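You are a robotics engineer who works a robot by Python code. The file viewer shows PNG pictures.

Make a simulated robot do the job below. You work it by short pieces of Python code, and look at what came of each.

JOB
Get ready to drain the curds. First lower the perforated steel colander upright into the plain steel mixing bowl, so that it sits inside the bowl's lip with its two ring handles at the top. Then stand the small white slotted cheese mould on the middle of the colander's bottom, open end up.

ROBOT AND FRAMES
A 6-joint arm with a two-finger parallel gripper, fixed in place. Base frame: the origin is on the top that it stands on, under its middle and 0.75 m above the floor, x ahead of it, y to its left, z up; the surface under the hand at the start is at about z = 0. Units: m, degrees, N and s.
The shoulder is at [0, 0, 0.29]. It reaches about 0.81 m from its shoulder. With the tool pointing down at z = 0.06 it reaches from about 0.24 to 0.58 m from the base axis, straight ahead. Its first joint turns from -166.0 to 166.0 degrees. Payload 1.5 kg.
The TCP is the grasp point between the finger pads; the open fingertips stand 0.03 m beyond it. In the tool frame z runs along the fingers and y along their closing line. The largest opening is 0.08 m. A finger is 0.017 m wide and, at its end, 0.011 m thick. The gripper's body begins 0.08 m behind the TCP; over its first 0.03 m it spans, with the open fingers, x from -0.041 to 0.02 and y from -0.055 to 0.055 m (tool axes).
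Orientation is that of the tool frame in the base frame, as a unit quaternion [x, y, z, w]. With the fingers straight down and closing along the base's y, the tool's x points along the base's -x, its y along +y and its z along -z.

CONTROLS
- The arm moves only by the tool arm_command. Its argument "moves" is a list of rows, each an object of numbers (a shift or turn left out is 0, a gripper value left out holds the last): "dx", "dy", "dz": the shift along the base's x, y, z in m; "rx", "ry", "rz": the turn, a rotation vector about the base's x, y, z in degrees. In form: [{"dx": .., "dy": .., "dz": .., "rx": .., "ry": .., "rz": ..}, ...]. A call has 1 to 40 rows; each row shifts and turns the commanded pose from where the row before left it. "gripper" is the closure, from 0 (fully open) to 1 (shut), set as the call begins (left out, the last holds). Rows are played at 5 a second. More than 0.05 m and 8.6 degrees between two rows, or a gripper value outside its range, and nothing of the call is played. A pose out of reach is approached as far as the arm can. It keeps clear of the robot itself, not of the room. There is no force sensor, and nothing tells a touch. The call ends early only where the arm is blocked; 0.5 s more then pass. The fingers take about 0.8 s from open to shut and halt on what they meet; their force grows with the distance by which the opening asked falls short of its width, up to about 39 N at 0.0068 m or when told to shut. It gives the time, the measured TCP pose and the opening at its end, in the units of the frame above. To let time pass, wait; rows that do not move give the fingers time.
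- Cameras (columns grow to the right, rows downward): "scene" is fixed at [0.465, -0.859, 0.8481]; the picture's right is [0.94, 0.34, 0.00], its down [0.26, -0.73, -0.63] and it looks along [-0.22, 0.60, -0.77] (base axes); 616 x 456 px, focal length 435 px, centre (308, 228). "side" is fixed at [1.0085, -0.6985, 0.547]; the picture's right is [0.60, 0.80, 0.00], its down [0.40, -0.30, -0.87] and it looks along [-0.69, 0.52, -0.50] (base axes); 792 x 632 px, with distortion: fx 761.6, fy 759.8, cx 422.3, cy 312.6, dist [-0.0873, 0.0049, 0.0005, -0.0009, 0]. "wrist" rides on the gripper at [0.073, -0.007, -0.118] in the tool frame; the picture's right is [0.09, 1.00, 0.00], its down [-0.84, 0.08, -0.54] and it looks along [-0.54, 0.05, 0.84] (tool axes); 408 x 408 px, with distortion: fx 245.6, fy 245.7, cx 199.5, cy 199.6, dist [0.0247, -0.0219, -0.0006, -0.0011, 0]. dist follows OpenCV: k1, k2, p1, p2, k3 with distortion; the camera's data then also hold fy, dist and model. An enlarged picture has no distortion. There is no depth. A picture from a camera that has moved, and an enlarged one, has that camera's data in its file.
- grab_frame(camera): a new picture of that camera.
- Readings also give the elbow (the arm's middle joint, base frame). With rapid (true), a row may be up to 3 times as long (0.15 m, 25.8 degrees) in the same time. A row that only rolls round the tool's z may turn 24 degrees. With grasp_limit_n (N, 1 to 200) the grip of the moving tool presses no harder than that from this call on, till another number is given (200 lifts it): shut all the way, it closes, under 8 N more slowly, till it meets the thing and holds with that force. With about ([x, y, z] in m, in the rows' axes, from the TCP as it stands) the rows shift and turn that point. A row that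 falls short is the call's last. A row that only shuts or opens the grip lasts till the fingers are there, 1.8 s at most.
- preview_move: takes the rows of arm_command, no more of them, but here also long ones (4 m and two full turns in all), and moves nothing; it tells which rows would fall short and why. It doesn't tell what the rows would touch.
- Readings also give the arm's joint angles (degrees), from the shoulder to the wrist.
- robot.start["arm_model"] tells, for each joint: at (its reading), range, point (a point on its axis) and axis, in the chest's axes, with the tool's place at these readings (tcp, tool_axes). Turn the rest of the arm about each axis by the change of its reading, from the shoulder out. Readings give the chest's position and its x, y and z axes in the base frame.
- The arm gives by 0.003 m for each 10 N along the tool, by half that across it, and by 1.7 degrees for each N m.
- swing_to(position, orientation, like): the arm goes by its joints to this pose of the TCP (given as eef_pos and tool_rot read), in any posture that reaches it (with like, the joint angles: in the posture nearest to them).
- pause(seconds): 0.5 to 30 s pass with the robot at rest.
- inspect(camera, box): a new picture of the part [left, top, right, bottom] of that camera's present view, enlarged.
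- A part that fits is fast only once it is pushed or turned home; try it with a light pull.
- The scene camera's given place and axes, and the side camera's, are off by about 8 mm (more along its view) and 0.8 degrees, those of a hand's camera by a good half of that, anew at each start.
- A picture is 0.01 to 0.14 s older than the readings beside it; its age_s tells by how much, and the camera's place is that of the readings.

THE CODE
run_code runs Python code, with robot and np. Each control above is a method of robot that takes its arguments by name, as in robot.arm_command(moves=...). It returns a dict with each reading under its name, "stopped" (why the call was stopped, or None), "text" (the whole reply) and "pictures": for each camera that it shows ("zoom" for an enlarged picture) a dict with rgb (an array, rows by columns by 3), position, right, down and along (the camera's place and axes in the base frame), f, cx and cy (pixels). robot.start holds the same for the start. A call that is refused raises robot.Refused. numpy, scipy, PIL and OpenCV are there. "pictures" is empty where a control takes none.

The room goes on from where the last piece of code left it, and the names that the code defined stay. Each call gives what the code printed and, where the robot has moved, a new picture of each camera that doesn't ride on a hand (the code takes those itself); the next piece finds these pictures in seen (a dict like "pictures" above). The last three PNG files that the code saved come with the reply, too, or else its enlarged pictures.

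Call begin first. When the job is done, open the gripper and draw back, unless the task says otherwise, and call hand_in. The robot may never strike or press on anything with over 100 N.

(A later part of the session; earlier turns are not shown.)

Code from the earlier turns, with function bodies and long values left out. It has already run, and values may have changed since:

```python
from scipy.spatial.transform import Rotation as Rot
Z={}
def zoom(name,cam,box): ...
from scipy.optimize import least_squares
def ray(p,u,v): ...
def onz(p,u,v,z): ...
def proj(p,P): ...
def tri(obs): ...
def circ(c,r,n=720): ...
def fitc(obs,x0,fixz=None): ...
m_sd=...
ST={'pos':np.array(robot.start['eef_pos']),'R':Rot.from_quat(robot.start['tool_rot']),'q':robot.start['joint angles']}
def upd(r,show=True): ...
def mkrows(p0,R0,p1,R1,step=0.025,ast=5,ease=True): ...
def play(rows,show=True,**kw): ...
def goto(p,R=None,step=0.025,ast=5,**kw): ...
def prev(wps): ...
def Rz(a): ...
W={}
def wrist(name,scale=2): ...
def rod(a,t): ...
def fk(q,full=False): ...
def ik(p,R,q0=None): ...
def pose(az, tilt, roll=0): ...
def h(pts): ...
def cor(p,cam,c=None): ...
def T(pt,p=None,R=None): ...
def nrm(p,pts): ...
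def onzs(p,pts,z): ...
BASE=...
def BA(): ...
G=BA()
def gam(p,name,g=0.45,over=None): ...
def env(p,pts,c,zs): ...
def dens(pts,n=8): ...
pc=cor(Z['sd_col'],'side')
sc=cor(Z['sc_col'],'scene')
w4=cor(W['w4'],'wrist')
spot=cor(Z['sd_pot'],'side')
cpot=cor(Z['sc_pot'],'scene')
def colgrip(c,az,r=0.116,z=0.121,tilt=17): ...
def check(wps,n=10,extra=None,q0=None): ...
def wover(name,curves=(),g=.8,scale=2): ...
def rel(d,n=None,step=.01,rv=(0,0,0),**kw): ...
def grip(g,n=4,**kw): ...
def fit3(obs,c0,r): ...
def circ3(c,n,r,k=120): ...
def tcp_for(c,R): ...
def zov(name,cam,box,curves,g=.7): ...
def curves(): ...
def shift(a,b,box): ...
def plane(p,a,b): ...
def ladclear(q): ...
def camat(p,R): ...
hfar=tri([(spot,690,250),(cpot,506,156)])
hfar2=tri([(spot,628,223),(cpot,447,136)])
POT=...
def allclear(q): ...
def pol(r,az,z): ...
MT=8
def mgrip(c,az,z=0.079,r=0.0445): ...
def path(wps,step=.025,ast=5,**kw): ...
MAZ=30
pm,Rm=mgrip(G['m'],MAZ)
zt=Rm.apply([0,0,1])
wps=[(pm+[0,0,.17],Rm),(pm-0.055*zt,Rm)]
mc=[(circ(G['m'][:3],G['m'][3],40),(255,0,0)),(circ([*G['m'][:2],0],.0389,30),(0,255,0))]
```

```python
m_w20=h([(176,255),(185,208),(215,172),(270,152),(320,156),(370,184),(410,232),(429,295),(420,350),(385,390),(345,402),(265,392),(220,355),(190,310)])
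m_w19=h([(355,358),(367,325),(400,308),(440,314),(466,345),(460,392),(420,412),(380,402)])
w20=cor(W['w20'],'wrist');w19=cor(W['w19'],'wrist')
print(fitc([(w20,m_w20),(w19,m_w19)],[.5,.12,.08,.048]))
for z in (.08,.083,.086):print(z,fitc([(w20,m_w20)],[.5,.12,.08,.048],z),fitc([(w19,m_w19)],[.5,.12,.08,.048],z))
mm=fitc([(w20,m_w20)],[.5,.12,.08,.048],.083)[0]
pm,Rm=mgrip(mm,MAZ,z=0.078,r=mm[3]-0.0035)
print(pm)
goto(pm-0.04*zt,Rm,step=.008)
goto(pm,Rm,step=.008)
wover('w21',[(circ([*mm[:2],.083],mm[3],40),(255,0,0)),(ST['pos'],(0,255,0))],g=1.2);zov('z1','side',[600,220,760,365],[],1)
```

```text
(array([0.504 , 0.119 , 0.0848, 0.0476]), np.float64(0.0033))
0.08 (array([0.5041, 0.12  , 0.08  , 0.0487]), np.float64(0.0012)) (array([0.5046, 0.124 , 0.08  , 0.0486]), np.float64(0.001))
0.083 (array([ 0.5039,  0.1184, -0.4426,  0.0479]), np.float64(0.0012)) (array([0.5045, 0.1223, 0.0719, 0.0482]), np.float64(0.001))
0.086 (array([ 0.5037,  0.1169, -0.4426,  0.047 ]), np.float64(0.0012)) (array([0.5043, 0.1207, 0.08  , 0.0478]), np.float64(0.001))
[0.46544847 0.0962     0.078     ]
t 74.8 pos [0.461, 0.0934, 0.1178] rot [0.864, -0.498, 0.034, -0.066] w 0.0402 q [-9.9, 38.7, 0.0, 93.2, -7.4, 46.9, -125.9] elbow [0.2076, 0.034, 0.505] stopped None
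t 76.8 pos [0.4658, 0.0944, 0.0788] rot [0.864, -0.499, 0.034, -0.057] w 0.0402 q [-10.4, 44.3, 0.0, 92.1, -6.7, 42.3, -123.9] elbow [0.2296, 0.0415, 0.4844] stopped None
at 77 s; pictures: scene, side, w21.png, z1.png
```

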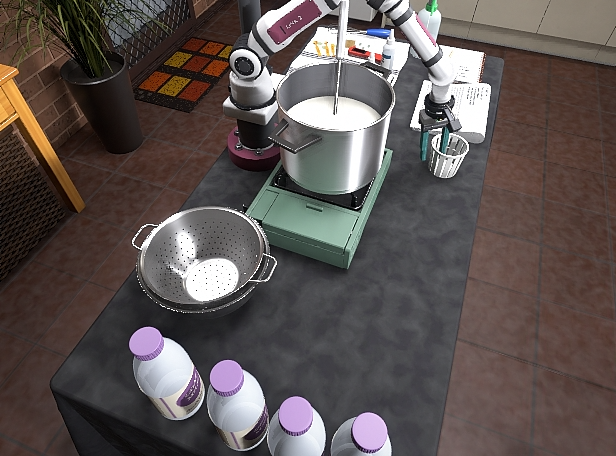

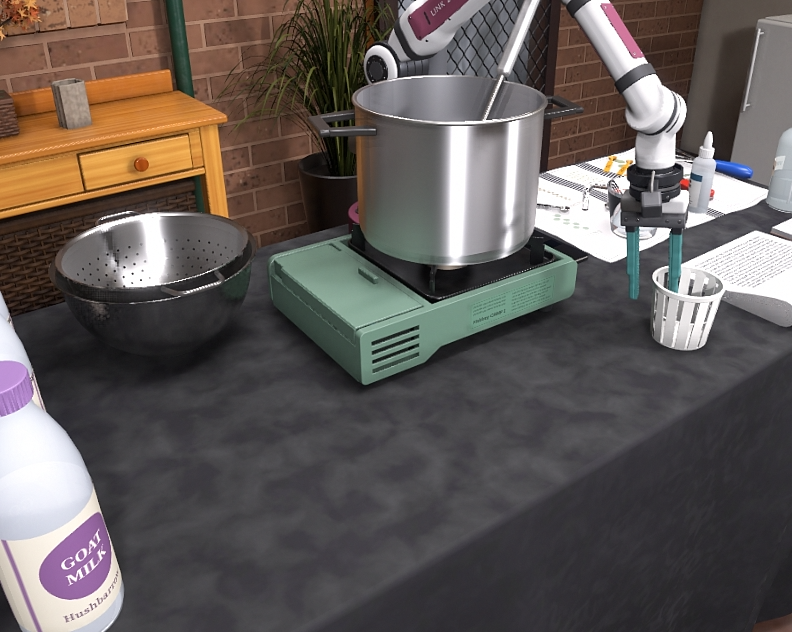

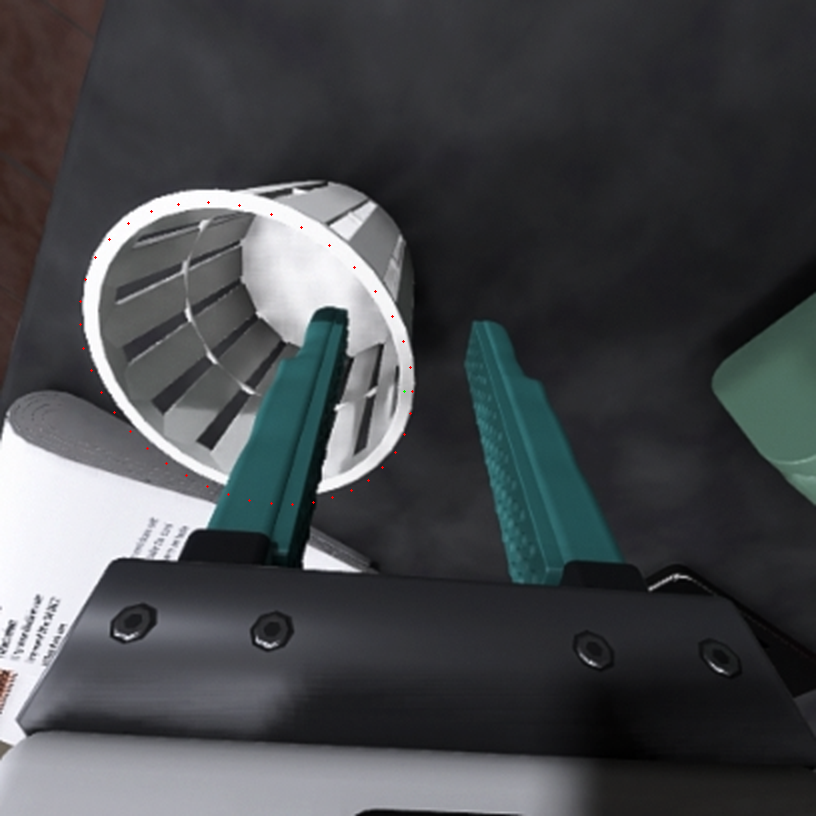

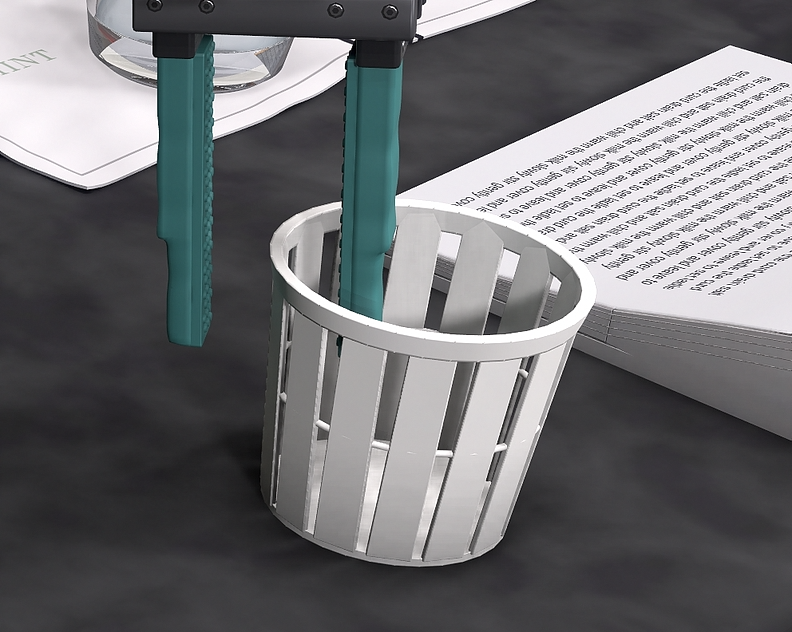

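```python
rel(0.002*ST['R'].apply([1,0,0]),n=3,gripper=0.85)
grip(1.0,7,grasp_limit_n=18)
wover('w22',g=1.2)
rel([0,0,.025],step=.005)
wover('w23',g=1.2);zov('z1','side',[600,200,760,365],[],1)
```

```text
t 78.2 pos [0.4658, 0.0941, 0.0786] rot [0.864, -0.499, 0.034, -0.057] w 0.0121 q [-10.1, 44.4, 0.0, 92.0, -6.6, 42.3, -124.2] elbow [0.2288, 0.0414, 0.4847] stopped None
t 80.2 pos [0.4658, 0.094, 0.0784] rot [0.864, -0.499, 0.034, -0.057] w 0.0022 q [-10.1, 44.4, 0.0, 92.0, -6.6, 42.3, -124.2] elbow [0.2288, 0.0414, 0.4847] stopped None
t 82.1 pos [0.466, 0.0947, 0.1033] rot [0.864, -0.499, 0.034, -0.057] w 0.0026 q [-10.3, 41.5, 0.0, 91.4, -8.2, 46.5, -124.7] elbow [0.2201, 0.0415, 0.4945] stopped None
at 82 s; pictures: scene, side, w22.png, w23.png, z1.png
```

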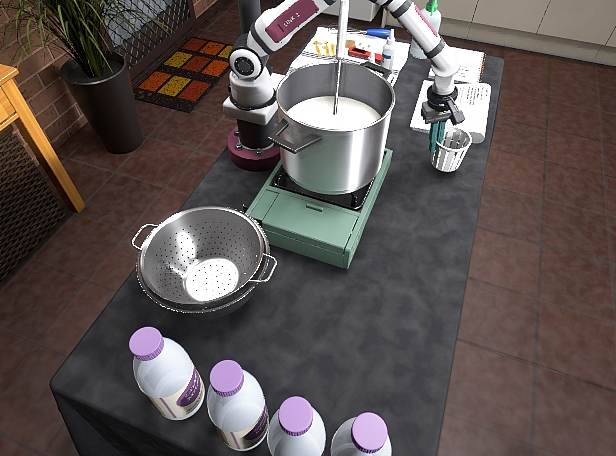

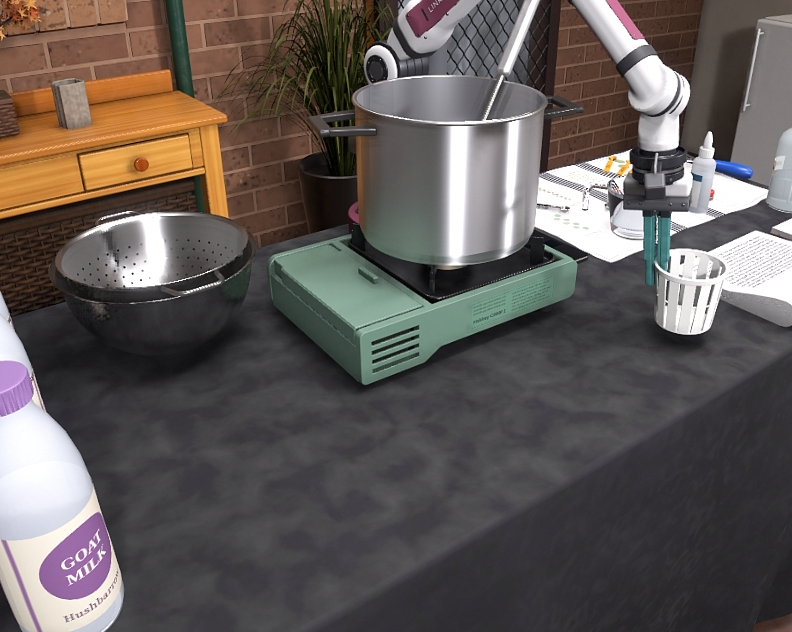

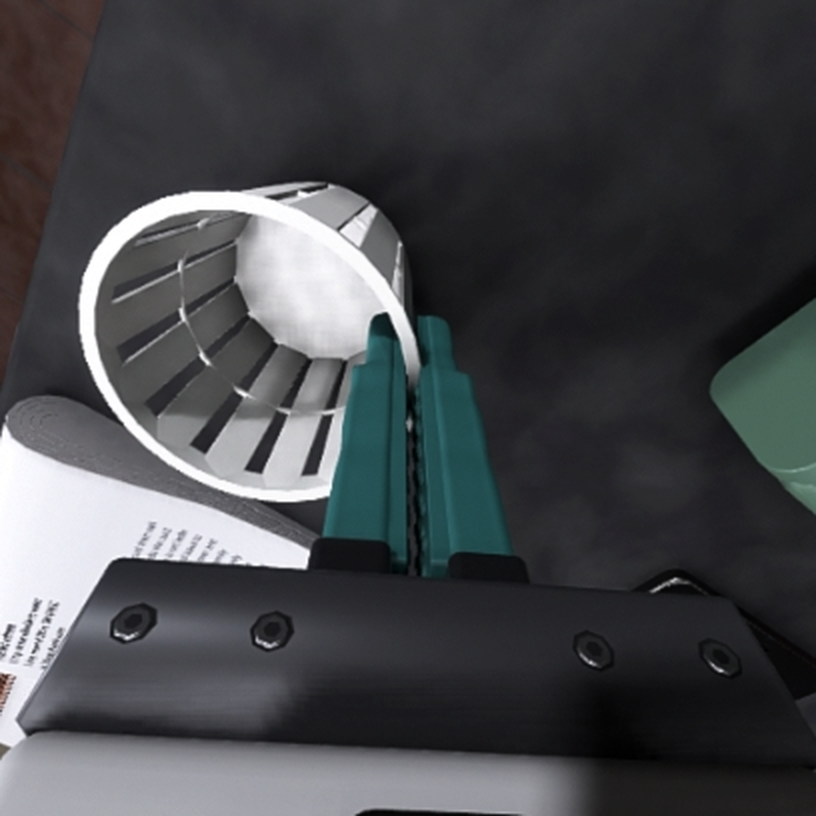

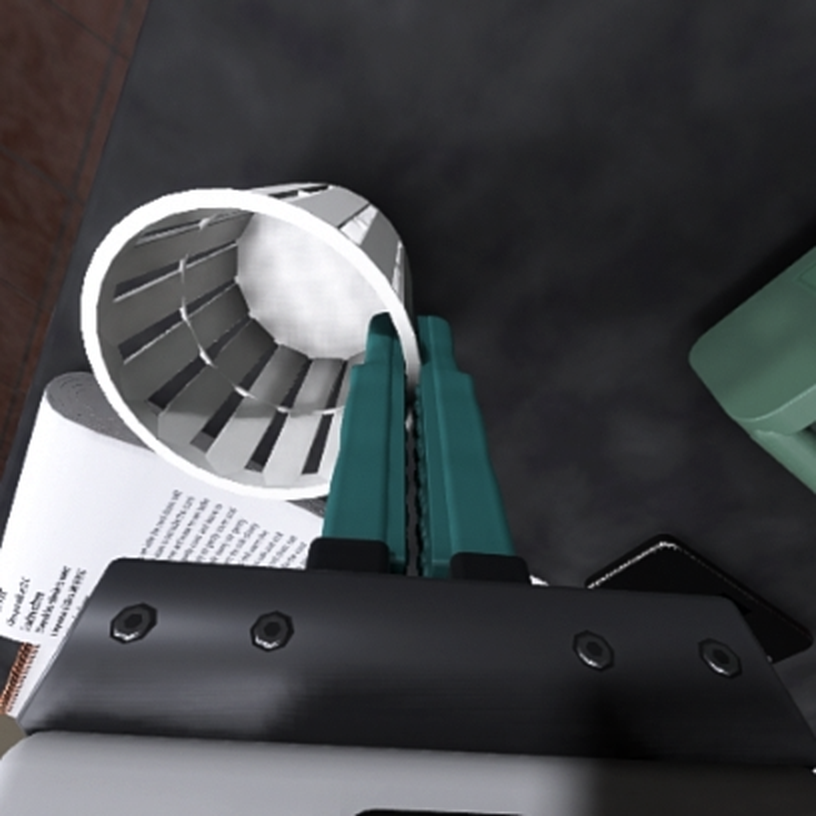

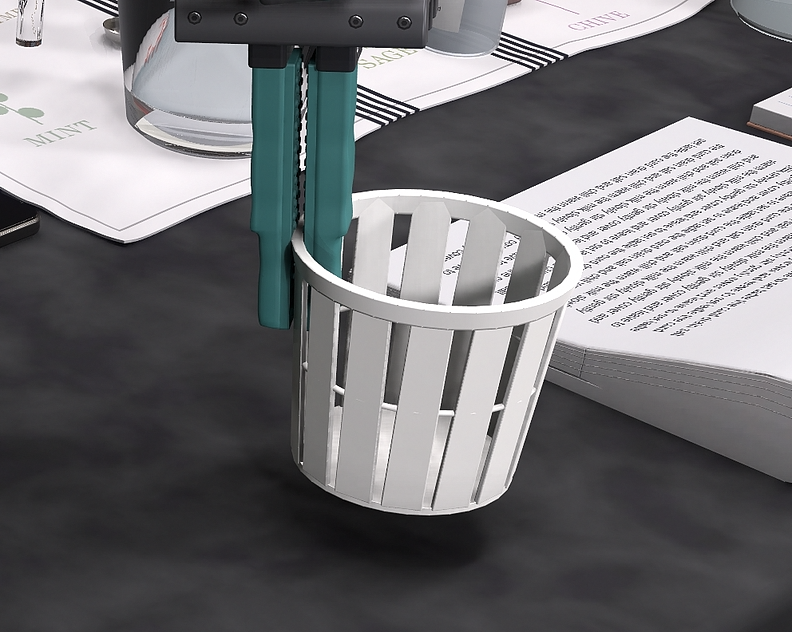

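```python
sd_rim=[(291,240),(365,191),(420,189),(490,198),(555,227),(585,265),(565,292),(510,311),(440,311),(370,297),(315,271)]
sd_base=[(291,455),(305,476),(350,502),(420,515),(480,508),(508,487)]
w_rim=h([(81,305),(92,250),(130,207),(180,190),(240,191),(300,212),(355,251),(398,302),(320,497),(270,499),(200,481),(135,435),(95,370)])
def fitm(obs_r,obs_b,c0,r=.0479,rb=.0389,H=.083):
    def res(x):
        n=np.array([x[3],x[4],1]);n/=np.linalg.norm(n);out=[]
        for obs,c,rr in ((obs_r,x[:3],r),(obs_b,x[:3]-H*n,rb)):
            for p,pts in obs:
                d=nrm(p,pts)@np.array([p['right'],p['down'],p['along']]);o=np.array(p['position'])
                P=o+d*(((c-o)@n)/(d@n))[:,None]
                out.append(np.linalg.norm(P-c,axis=1)-rr)
        return np.concatenate(out)
    s=least_squares(res,np.r_[c0,0,0],x_scale=.01);n=np.array([s.x[3],s.x[4],1]);n/=np.linalg.norm(n)
    print('centre',s.x[:3].round(4),'normal',n.round(4),'tilt',round(np.degrees(np.arccos(n[2])),1),'maxres',np.abs(s.fun).max().round(4))
    return s.x[:3],n
print('standing, side only');c00,n00=fitm([(cor(Z['sd_m'],'side'),m_sd)],[(cor(Z['sd_m'],'side'),BASE['mb'][0][2])],[.5,.12,.08])
print('held, side only');c01,n01=fitm([(cor(Z['z1'],'side'),sd_rim)],[(cor(Z['z1'],'side'),sd_base)],[.5,.12,.11])
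print('wrist only');fitm([(cor(W['w23'],'wrist'),w_rim)],[],[.5,.12,.11])
print('wrist, level assumed',fitc([(cor(W['w23'],'wrist'),w_rim)],[.5,.12,.11,.048],.11))
print('wrist before grasp');fitm([(cor(W['w21'],'wrist'),h([(83,300),(93,250),(130,208),(180,190),(240,191),(300,212),(355,250),(398,305),(414,380),(395,450),(340,487),(200,475),(135,430),(95,368)]))],[],[.5,.12,.08])
```

```text
standing, side only
centre [0.5134 0.1127 0.0901] normal [-0.0069 -0.0063  1.    ] tilt 0.5 maxres 0.0007
held, side only
centre [0.515  0.108  0.1172] normal [-0.0271 -0.0292  0.9992] tilt 2.3 maxres 0.0011
wrist only
centre [0.5058 0.1162 0.107 ] normal [ 0.0126 -0.027   0.9996] tilt 1.7 maxres 0.0008
wrist, level assumed (array([0.505 , 0.1143, 0.11  , 0.0473]), np.float64(0.0009))
wrist before grasp
centre [0.5049 0.1156 0.0821] normal [ 0.0017 -0.0108  0.9999] tilt 0.6 maxres 0.0006
at 82 s; pictures: none, as the robot has not moved
```

```python
nm=np.array([-0.008,-0.021,1]);nm/=np.linalg.norm(nm)
MT_c=ST['R'].inv().apply(np.array([0.5058,0.1162,0.1085])-ST['pos']);MT_n=ST['R'].inv().apply(nm);MT_b=MT_c-0.083*MT_n
ax=np.cross(nm,[0,0,1]);Rml=Rot.from_rotvec(ax/np.linalg.norm(ax)*np.arccos(nm[2]))*ST['R']
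def Rat(az): return Rz(az-MAZ)*Rml
cc=np.array([0.0985,-0.446,0.033])
Rf=Rat(-65)
pf=cc-Rf.apply(MT_b);print(pf)
wps=[([0.472,0.094,0.20],Rat(30)),(pol(.49,8,.31),Rat(22))]+[(pol(.49,a,.31),Rat(a+12)) for a in (-5,-20,-35,-50)]+[(pol(.455,-65,.31),Rat(-53)),([pf[0],pf[1],.28],Rf)]
check(wps+[(pf,Rf)],n=4,extra=ladclear)
path(wps,step=.022)
wover('w24',[(circ(cc,.052,40),(255,0,0))],g=1.0);
```

```text
[ 0.08045326 -0.40443043  0.11157102]
[0.472 0.094 0.2  ] [ -10.6   33.8    0.    82.8  -16.6   66.7 -128.5] err 0.0 dq 5.3 clear [0.092 0.171 0.128 0.124 0.125 0.139 0.13 ] [0.094 0.11  0.132 0.238 0.247 0.261 0.251]
[0.485 0.068 0.31 ] [  -7.6   31.5    0.    63.8  -27.2   93.4 -132.5] err 0.0 dq 7.5 clear [0.1   0.221 0.195 0.167 0.144 0.144 0.156] [0.114 0.126 0.146 0.258 0.258 0.261 0.258]
[ 0.488 -0.043  0.31 ] [   5.3   31.5    0.    63.8  -27.4   93.3 -130.3] err 0.0 dq 3.3 clear [0.096 0.231 0.242 0.195 0.146 0.125 0.177] [0.127 0.146 0.176 0.288 0.277 0.274 0.284]
[ 0.46  -0.168  0.31 ] [  20.3   31.5    0.    63.7  -27.4   93.4 -130.3] err 0.0 dq 3.8 clear [0.095 0.236 0.24  0.187 0.133 0.108 0.167] [0.147 0.18  0.219 0.314 0.295 0.291 0.306]
[ 0.401 -0.281  0.31 ] [  35.3   31.6    0.    63.7  -27.4   93.4 -130.3] err 0.0 dq 3.8 clear [0.096 0.231 0.241 0.188 0.135 0.11  0.169] [0.168 0.218 0.265 0.35  0.333 0.33  0.343]
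[ 0.315 -0.375  0.31 ] [  50.3   31.6    0.    63.6  -27.4   93.4 -130.3] err 0.0 dq 3.8 clear [0.099 0.229 0.245 0.204 0.158 0.139 0.187] [0.186 0.255 0.309 0.397 0.382 0.38  0.39 ]
[ 0.192 -0.412  0.31 ] [  65.3   23.7    0.    76.1  -25.    87.4 -128. ] err 0.0 dq 4.5 clear [0.107 0.239 0.257 0.215 0.167 0.143 0.197] [0.201 0.289 0.348 0.44  0.428 0.427 0.435]
[ 0.08  -0.404  0.28 ] [  79.2   16.3    0.    93.3  -20.3   75.3 -125.6] err 0.0 dq 5.3 clear [0.119 0.267 0.265 0.221 0.182 0.164 0.206] [0.21  0.31  0.371 0.458 0.448 0.447 0.454]
[ 0.08  -0.404  0.112] [  79.2   31.6    0.   108.1   -8.8   39.1 -115.3] err 0.0 dq 9.7 clear [0.118 0.221 0.165 0.168 0.171 0.177 0.172] [0.213 0.322 0.376 0.44  0.446 0.453 0.448]
t 90.5 pos [0.1922, -0.4122, 0.3096] rot [-0.32, 0.945, -0.061, 0.012] w 0.0023 q [65.2, 23.4, 0.0, 76.9, -24.5, 86.3, -128.0] elbow [0.0635, -0.1345, 0.5506] stopped None
t 92.3 pos [0.0782, -0.4051, 0.2793] rot [-0.216, 0.975, -0.059, 0.004] w 0.0023 q [79.5, 16.1, 0.0, 93.7, -20.0, 74.7, -125.8] elbow [0.0208, -0.1112, 0.5696] stopped None
at 92 s; pictures: scene, side, w24.png
```

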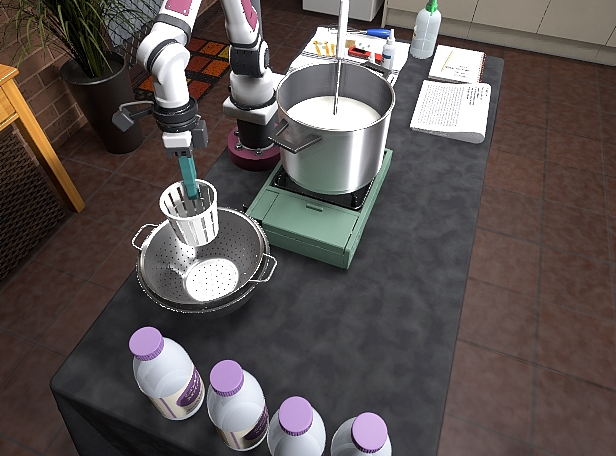

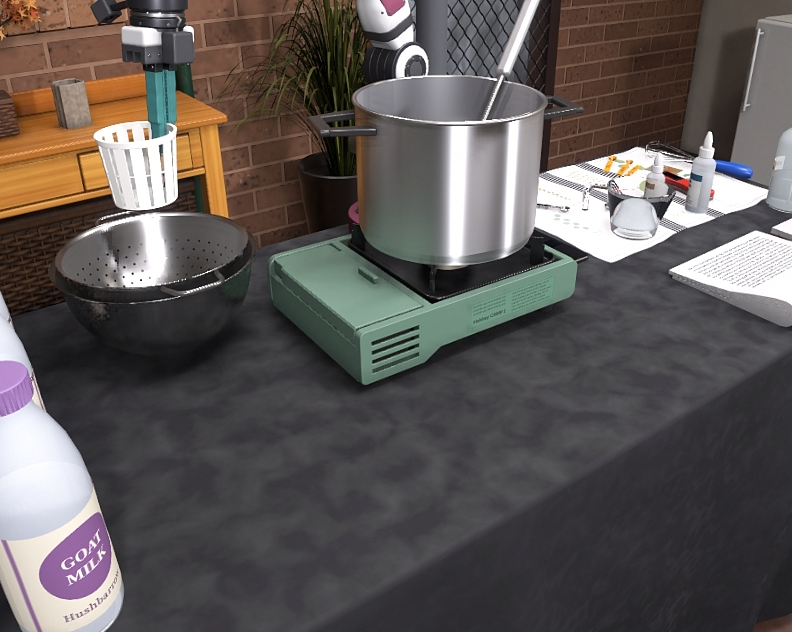

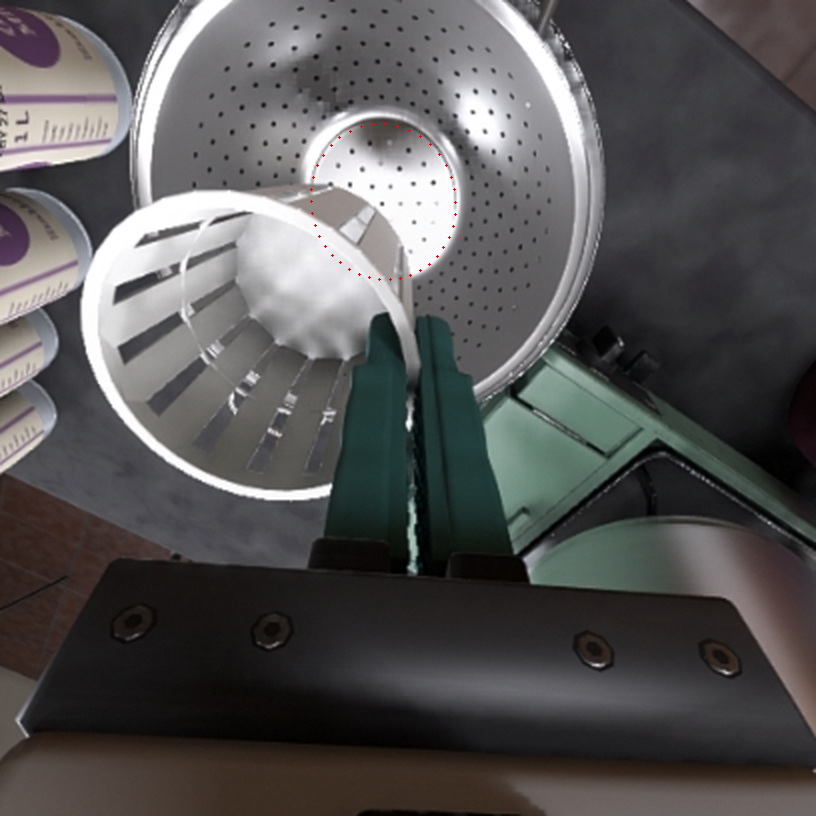

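```python
ob=[(w4,h([(337,335),(357,293),(400,277),(450,296),(470,340),(450,383),(405,398),(357,380)])),
(cor(W['w5'],'wrist'),h([(452,230),(462,180),(495,145),(535,135),(575,152),(590,195),(575,250),(540,287),(505,297),(465,275)])),
(cor(W['w6'],'wrist'),h([(458,260),(470,205),(510,163),(560,151),(605,172),(621,220),(600,280),(565,318)])),
(cor(W['w7'],'wrist'),h([(470,280),(485,220),(530,172),(585,155),(635,178),(654,230),(635,290),(590,340),(545,356)])),
(sc,[(203,285),(220,240),(270,222)]),(pc,[(302,432),(340,391),(400,363),(460,355),(520,369),(553,398)])]
print(fitc(ob,[.46,-.45,.02,.05]));print(fitc(ob[:4],[.46,-.45,.02,.05]))
goto([pf[0],pf[1],.175],Rf,step=.012)
wover('w25',[(circ(cc,.052,40),(255,0,0))],g=1.0)
zov('z2','scene',[110,180,290,325],[(circ(cc,.052,40),(255,0,0))],1)
```

```text
(array([ 0.4643, -0.455 ,  0.02  ,  0.0525]), np.float64(0.0038))
(array([ 0.4628, -0.4537,  0.0229,  0.0521]), np.float64(0.0039))
t 95.1 pos [0.0816, -0.4037, 0.1745] rot [-0.218, 0.974, -0.06, 0.005] w 0.0023 q [78.9, 24.0, 0.0, 105.0, -12.6, 51.4, -118.2] elbow [0.0295, -0.1481, 0.5499] stopped None
at 95 s; pictures: scene, side, w25.png, z2.png
```

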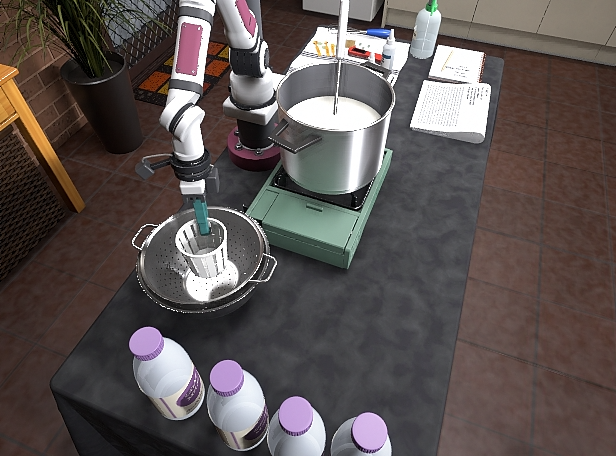

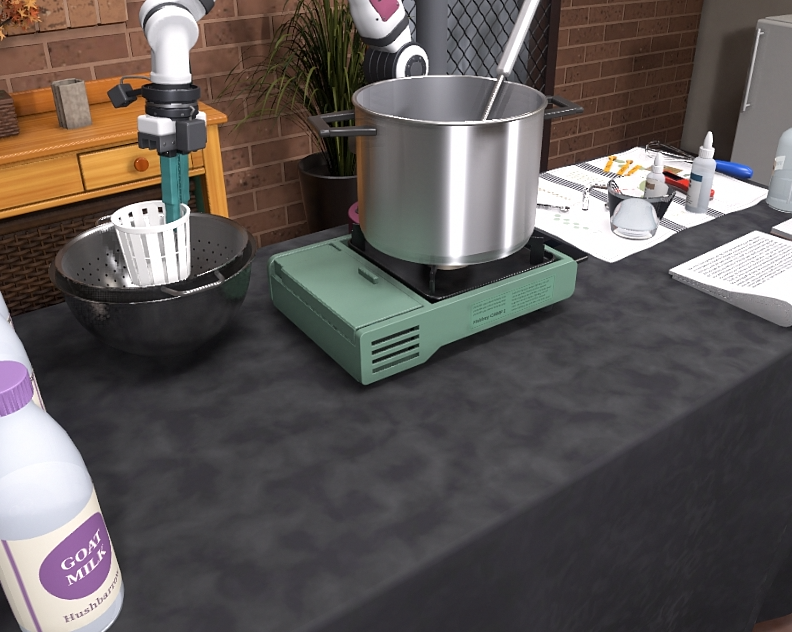

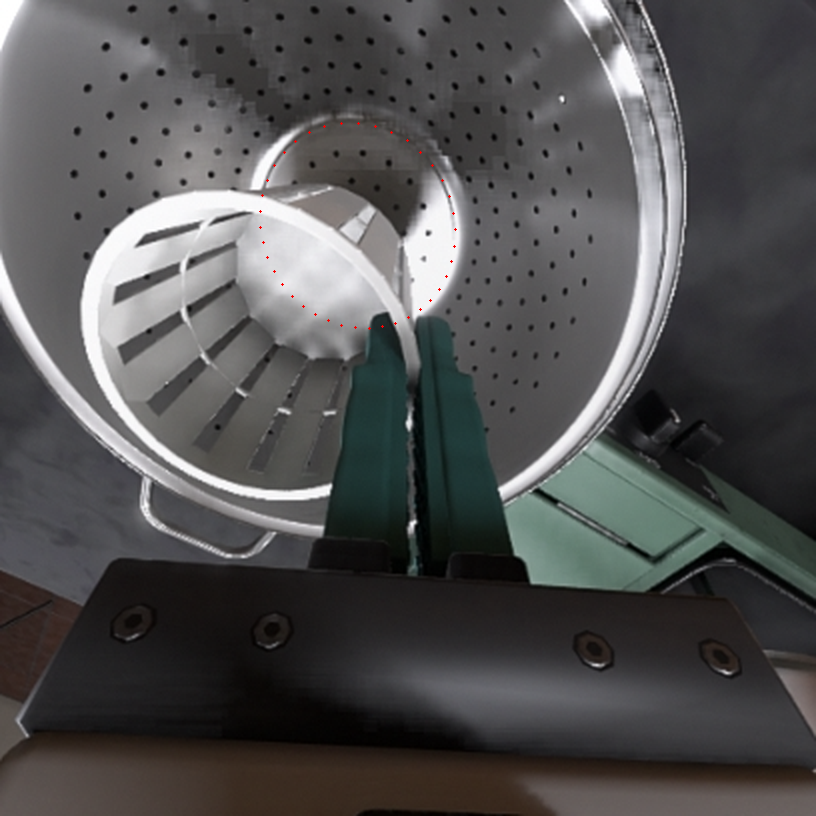

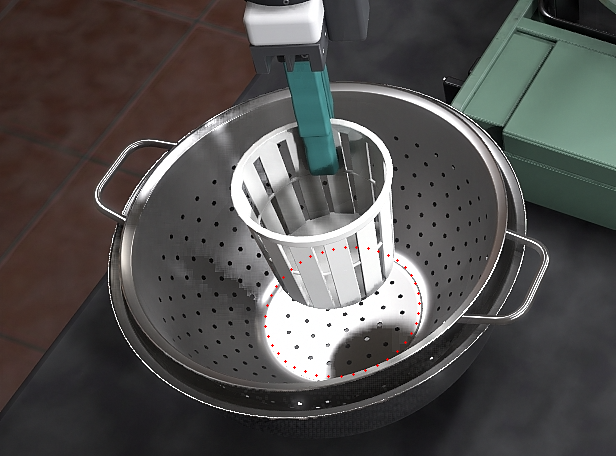

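```python
cc=np.array([0.0980,-0.446,0.031])
rel(cc+[0,0,.012]-T(MT_b),step=.007)
d=cc+[0,0,.007]-T(MT_b);rel(d,n=3)
ref=wrist('w26')
for i in range(7):
    rel([0,0,-.002],n=2,show=False)
    p=wrist('w27');s1=shift(ref,p,(36,100,80,150));s2=shift(ref,p,(70,215,150,255));s3=shift(ref,p,(235,60,290,150))
    print(ST['pos'],T(MT_b).round(4),s1,s2,'colander',s3)
    if max(np.abs(s1[0]).max(),np.abs(s2[0]).max())>0.3 or T(MT_b)[2]<0.0275: break
zov('z2','scene',[140,195,270,310],[(circ(cc,.052,40),(255,0,0))],1)
```

```text
t 97.2 pos [0.0803, -0.4032, 0.122] rot [-0.218, 0.974, -0.06, 0.005] w 0.0023 q [79.1, 29.9, 0.0, 108.3, -9.3, 40.6, -115.7] elbow [0.0334, -0.1731, 0.5359] stopped None
t 98.1 pos [0.0786, -0.405, 0.1183] rot [-0.218, 0.974, -0.06, 0.005] w 0.0023 q [79.4, 30.9, 0.0, 108.0, -8.9, 39.7, -115.8] elbow [0.0345, -0.1759, 0.5314] stopped None
[ 0.0798 -0.4062  0.116 ] [ 0.0981 -0.448   0.0376] (array([-0.32,  0.09]), 0.89) (array([-0.02,  0.01]), 0.99) colander (array([-0.03,  0.35]), 0.95)
at 99 s; pictures: scene, side, w26.png, w27.png, z2.png
```

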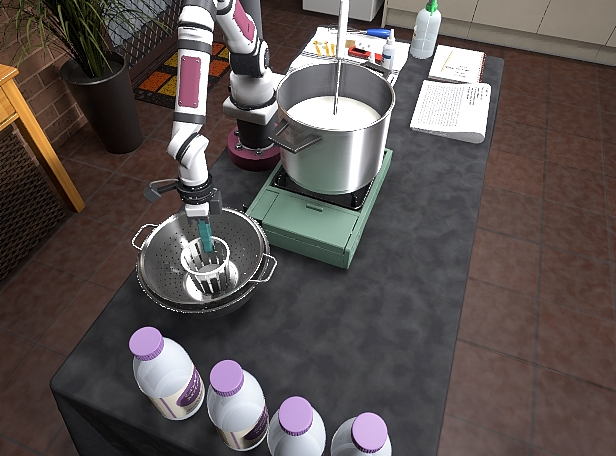

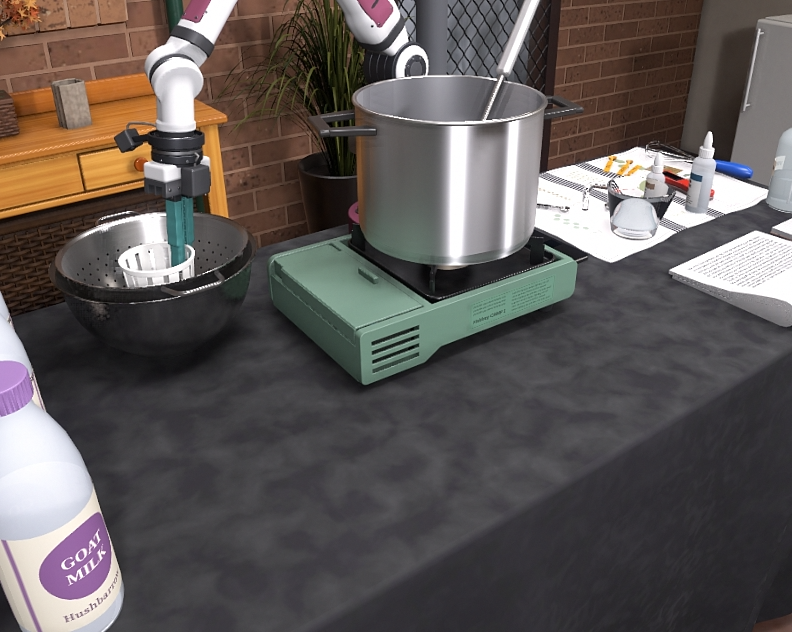

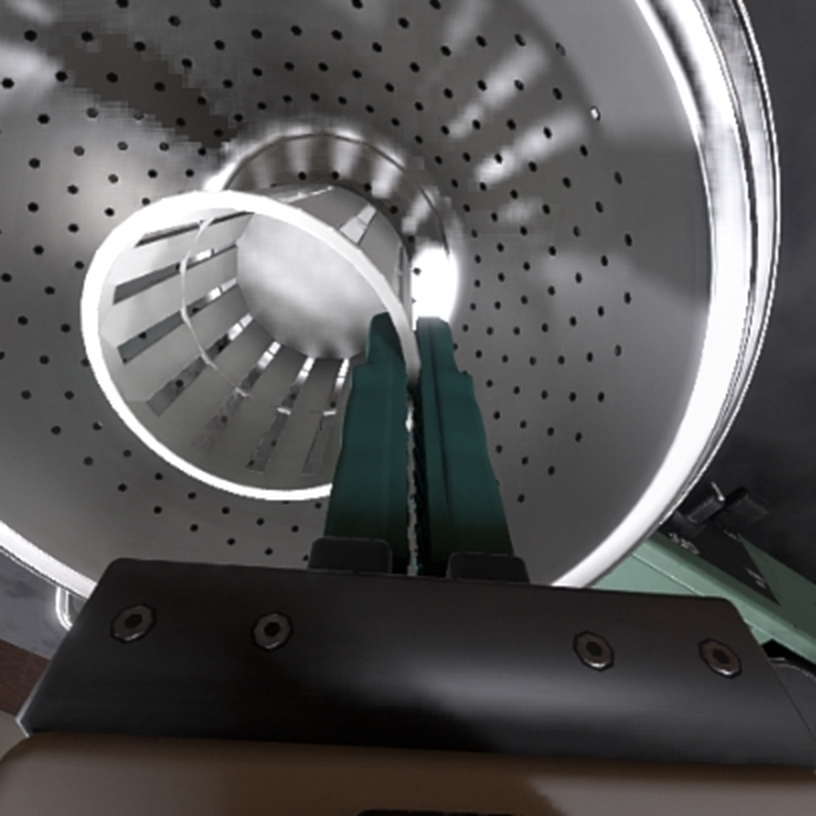

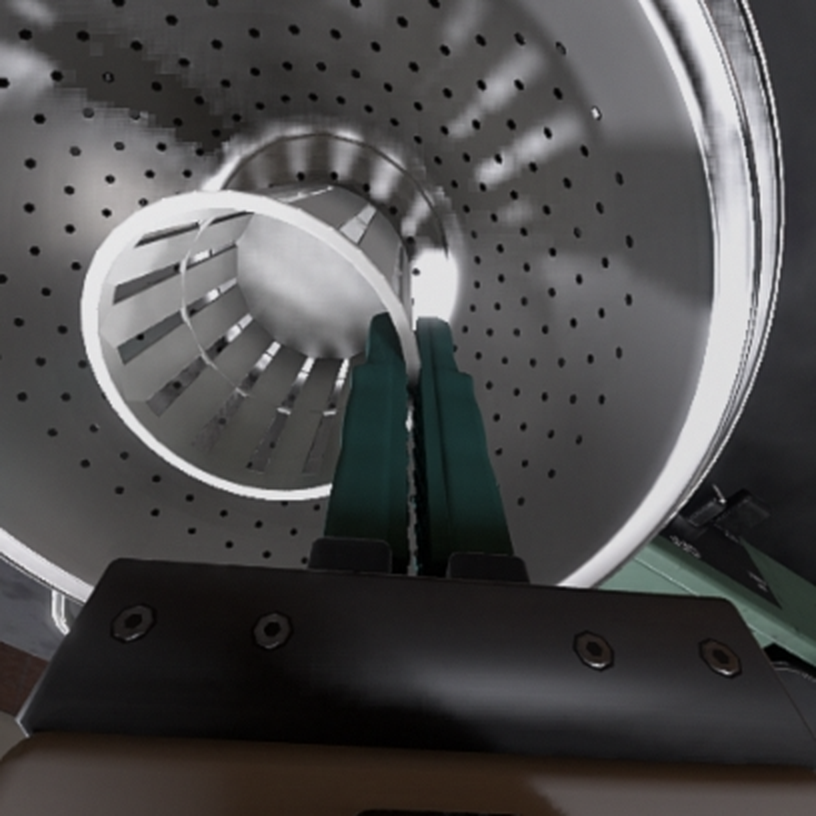

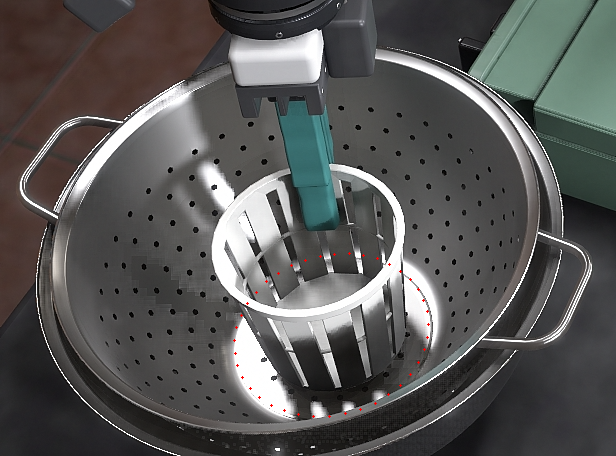

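```python
w27=cor(W['w27'],'wrist')
disc=h([(224,186),(250,156),(285,138),(320,133),(360,143),(400,171),(432,212),(451,262),(455,295)])
base=h([(300,184),(325,183),(355,194),(385,215),(405,244),(412,275),(413,305)])
def fitr(p,pts,z,r,c0):
    P=onzs(p,pts,z);s=least_squares(lambda x:np.hypot(P[:,0]-x[0],P[:,1]-x[1])-r,c0);return s.x.round(4),np.abs(s.fun).max().round(4)
for z in (.029,.031,.034):print(z,'disc',fitr(w27,disc,z,.0522,cc[:2]),fitc([(w27,disc)],[.1,-.45,.03,.05],z))
print('base',fitr(w27,base,.0376,.0389,cc[:2]),T(MT_b),T(MT_c),ST['R'].apply(MT_n))
print('rim',fitm([(w27,w_rim)],[],T(MT_c)))
s2=cor(Z['z2'],'scene')
print('scene base',fitr(s2,[(268,365),(290,385),(325,393),(365,381),(395,355),(405,325)],.0376,.0389,cc[:2]),'disc',fitr(s2,[(415,275),(433,315),(428,350),(410,378),(240,370),(265,403)],.031,.0522,cc[:2]))
```

```text
0.029 disc (array([ 0.0973, -0.4452]), np.float64(0.0032)) (array([ 0.101 , -0.4448,  0.4946,  0.0552]), np.float64(0.0014))
0.031 disc (array([ 0.0971, -0.445 ]), np.float64(0.0028)) (array([ 0.1001, -0.4447,  0.03  ,  0.0547]), np.float64(0.0014))
0.034 disc (array([ 0.0968, -0.4447]), np.float64(0.0023)) (array([ 0.0989, -0.4445,  0.03  ,  0.0538]), np.float64(0.0014))
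base (array([ 0.0998, -0.4451]), np.float64(0.0006)) [ 0.09809415 -0.44800226  0.03760986] [ 0.09798156 -0.44769116  0.1206092 ] [-0.00135648  0.00374827  0.99999206]
centre [ 0.099  -0.446   0.1193] normal [-0.0069 -0.0149  0.9999] tilt 0.9 maxres 0.0008
rim (array([ 0.09902977, -0.44595131,  0.11927974]), array([-0.00686134, -0.0149305 ,  0.99986499]))
scene base (array([ 0.1005, -0.4476]), np.float64(0.0006)) disc (array([ 0.1001, -0.4455]), np.float64(0.0022))
at 99 s; pictures: none, as the robot has not moved
```

```python
rel([-.001,.0012,-.0015],n=2)
ref=wrist('w26');last=ref
for i in range(7):
    rel([0,0,-.0015],n=2,show=False)
    p=wrist('w27');s2=shift(ref,p,(70,215,150,255));s1=shift(ref,p,(56,112,120,185));s3=shift(last,p,(235,170,320,250));last=p
    print(ST['pos'],ST['R'].as_quat().round(3),T(MT_b).round(4),s1,s2,'colander step',s3)
    if np.abs(s2[0]).max()>0.25 or T(MT_b)[2]<0.0285: break
zov('z2','scene',[140,195,270,310],[],1)
```

```text
t 99.4 pos [0.0777, -0.4046, 0.1137] rot [-0.216, 0.974, -0.06, 0.004] w 0.0023 q [79.4, 31.2, 0.0, 108.4, -8.7, 39.0, -115.6] elbow [0.0327, -0.1779, 0.5312] stopped None
[ 0.0783 -0.4044  0.1127] [-0.217  0.974 -0.06   0.004] [ 0.0964 -0.4463  0.0343] (array([-0.15,  0.05]), 0.94) (array([-0.02,  0.  ]), 0.99) colander step (array([-0.45,  0.72]), 0.87)
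[ 0.0782 -0.4044  0.1125] [-0.217  0.974 -0.06   0.005] [ 0.0964 -0.4462  0.0341] (array([-0.16,  0.05]), 0.95) (array([-0.06,  0.02]), 0.99) colander step (array([0.13, 0.18]), 0.97)
[ 0.0781 -0.4044  0.1123] [-0.217  0.974 -0.061  0.007] [ 0.0967 -0.4463  0.034 ] (array([-0.18,  0.06]), 0.95) (array([-0.11,  0.04]), 0.99) colander step (array([0.04, 0.17]), 0.98)
[ 0.0785 -0.4047  0.113 ] [-0.217  0.974 -0.061  0.007] [ 0.0971 -0.4466  0.0347] (array([-0.18,  0.06]), 0.95) (array([-0.2 ,  0.07]), 0.99) colander step (array([0.07, 0.12]), 0.97)
[ 0.0785 -0.4048  0.1129] [-0.217  0.974 -0.062  0.007] [ 0.0971 -0.4469  0.0347] (array([-0.22,  0.07]), 0.94) (array([-0.33,  0.13]), 0.98) colander step (array([0.11, 0.12]), 0.98)
at 102 s; pictures: scene, side, w26.png, w27.png, z2.png
```

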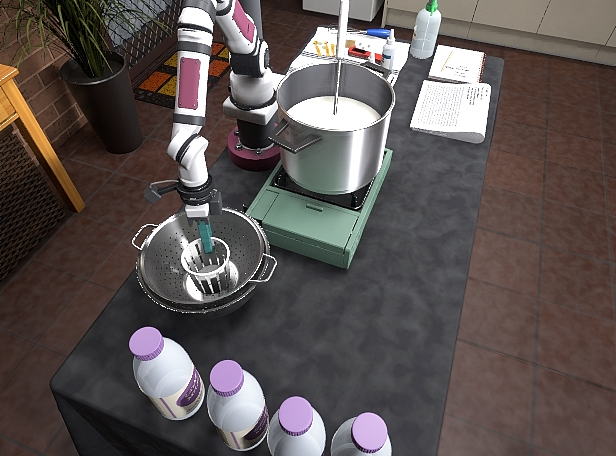

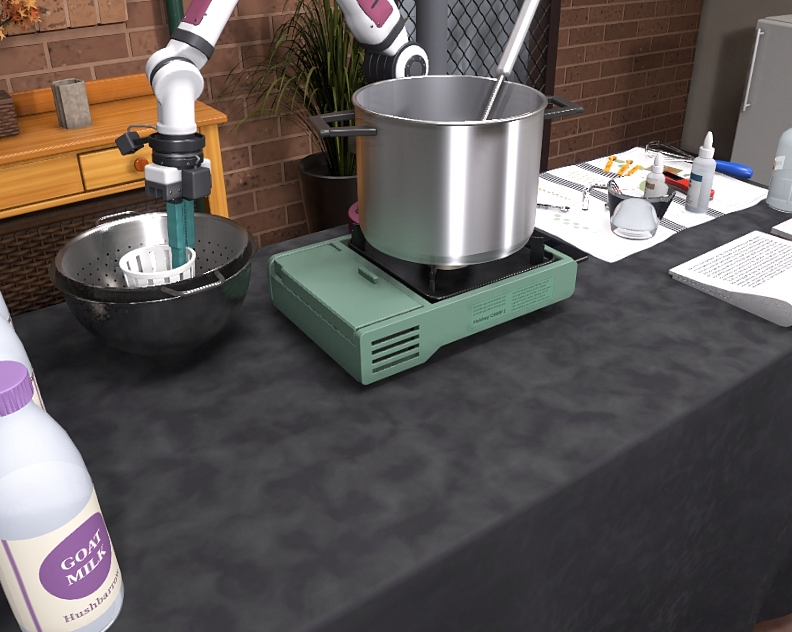

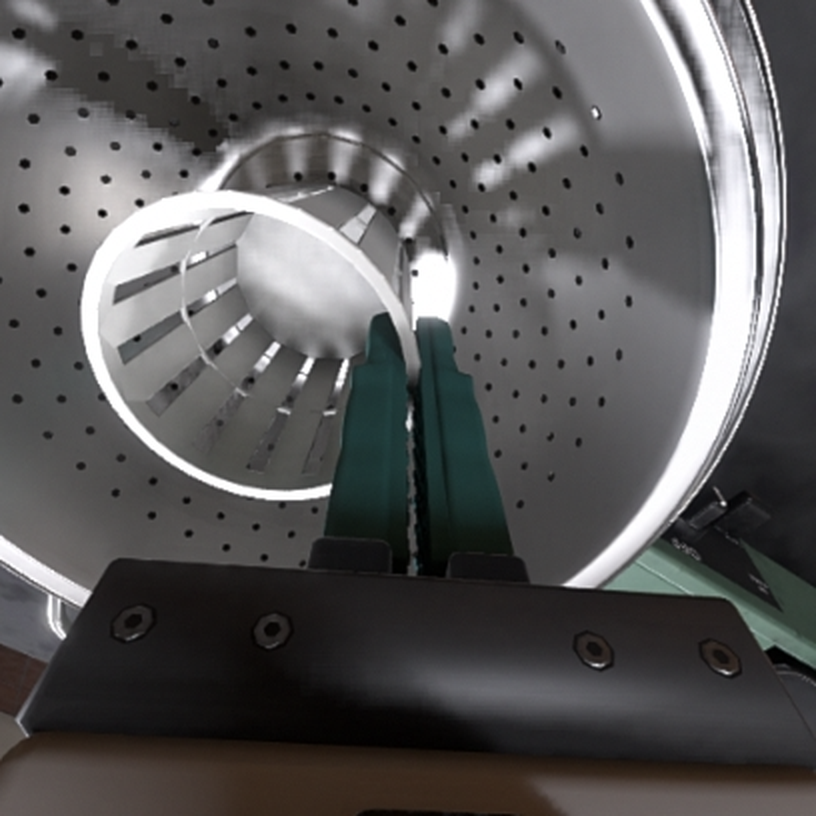

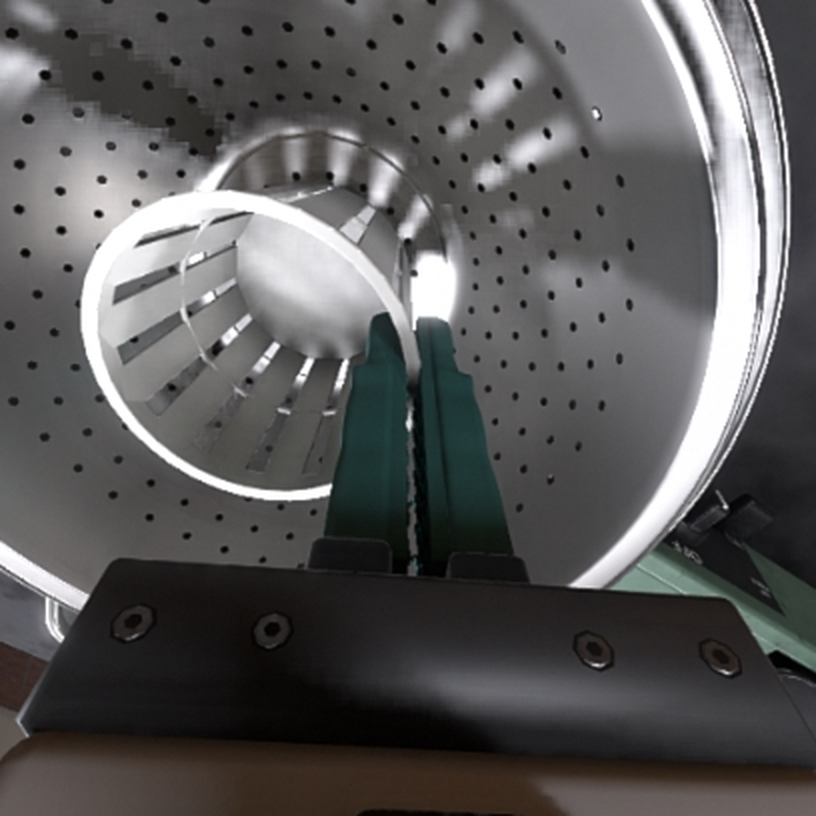

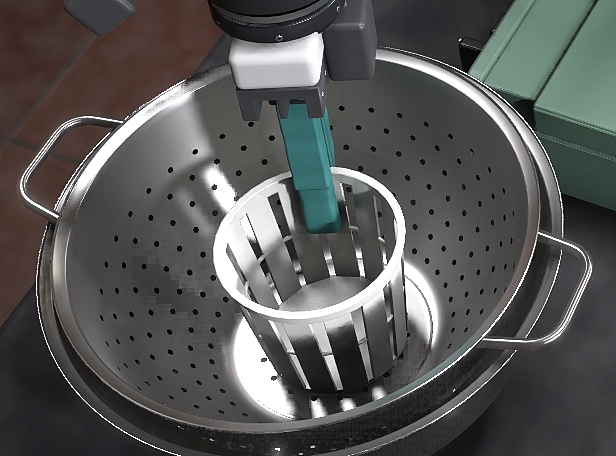

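```python
rel([0,0,.0055],n=4)
grip(0.9,3);grip(0.65,4)
wover('w28',g=1.0);zov('z2','scene',[140,195,270,310],[],1)
```

```text
t 103.3 pos [0.0786, -0.4043, 0.1131] rot [-0.217, 0.974, -0.062, 0.006] w 0.0023 q [79.5, 31.3, 0.0, 108.7, -8.1, 38.2, -115.8] elbow [0.0336, -0.1757, 0.5314] stopped None
t 104.7 pos [0.0791, -0.4046, 0.112] rot [-0.217, 0.975, -0.058, 0.002] w 0.0088 q [79.2, 31.6, 0.0, 108.3, -9.3, 38.7, -114.7] elbow [0.0355, -0.1794, 0.5317] stopped None
t 105.9 pos [0.0791, -0.4046, 0.112] rot [-0.217, 0.975, -0.058, 0.002] w 0.0278 q [79.2, 31.6, 0.0, 108.3, -9.3, 38.7, -114.7] elbow [0.0355, -0.1794, 0.5317] stopped None
at 106 s; pictures: scene, side, w28.png, z2.png
```

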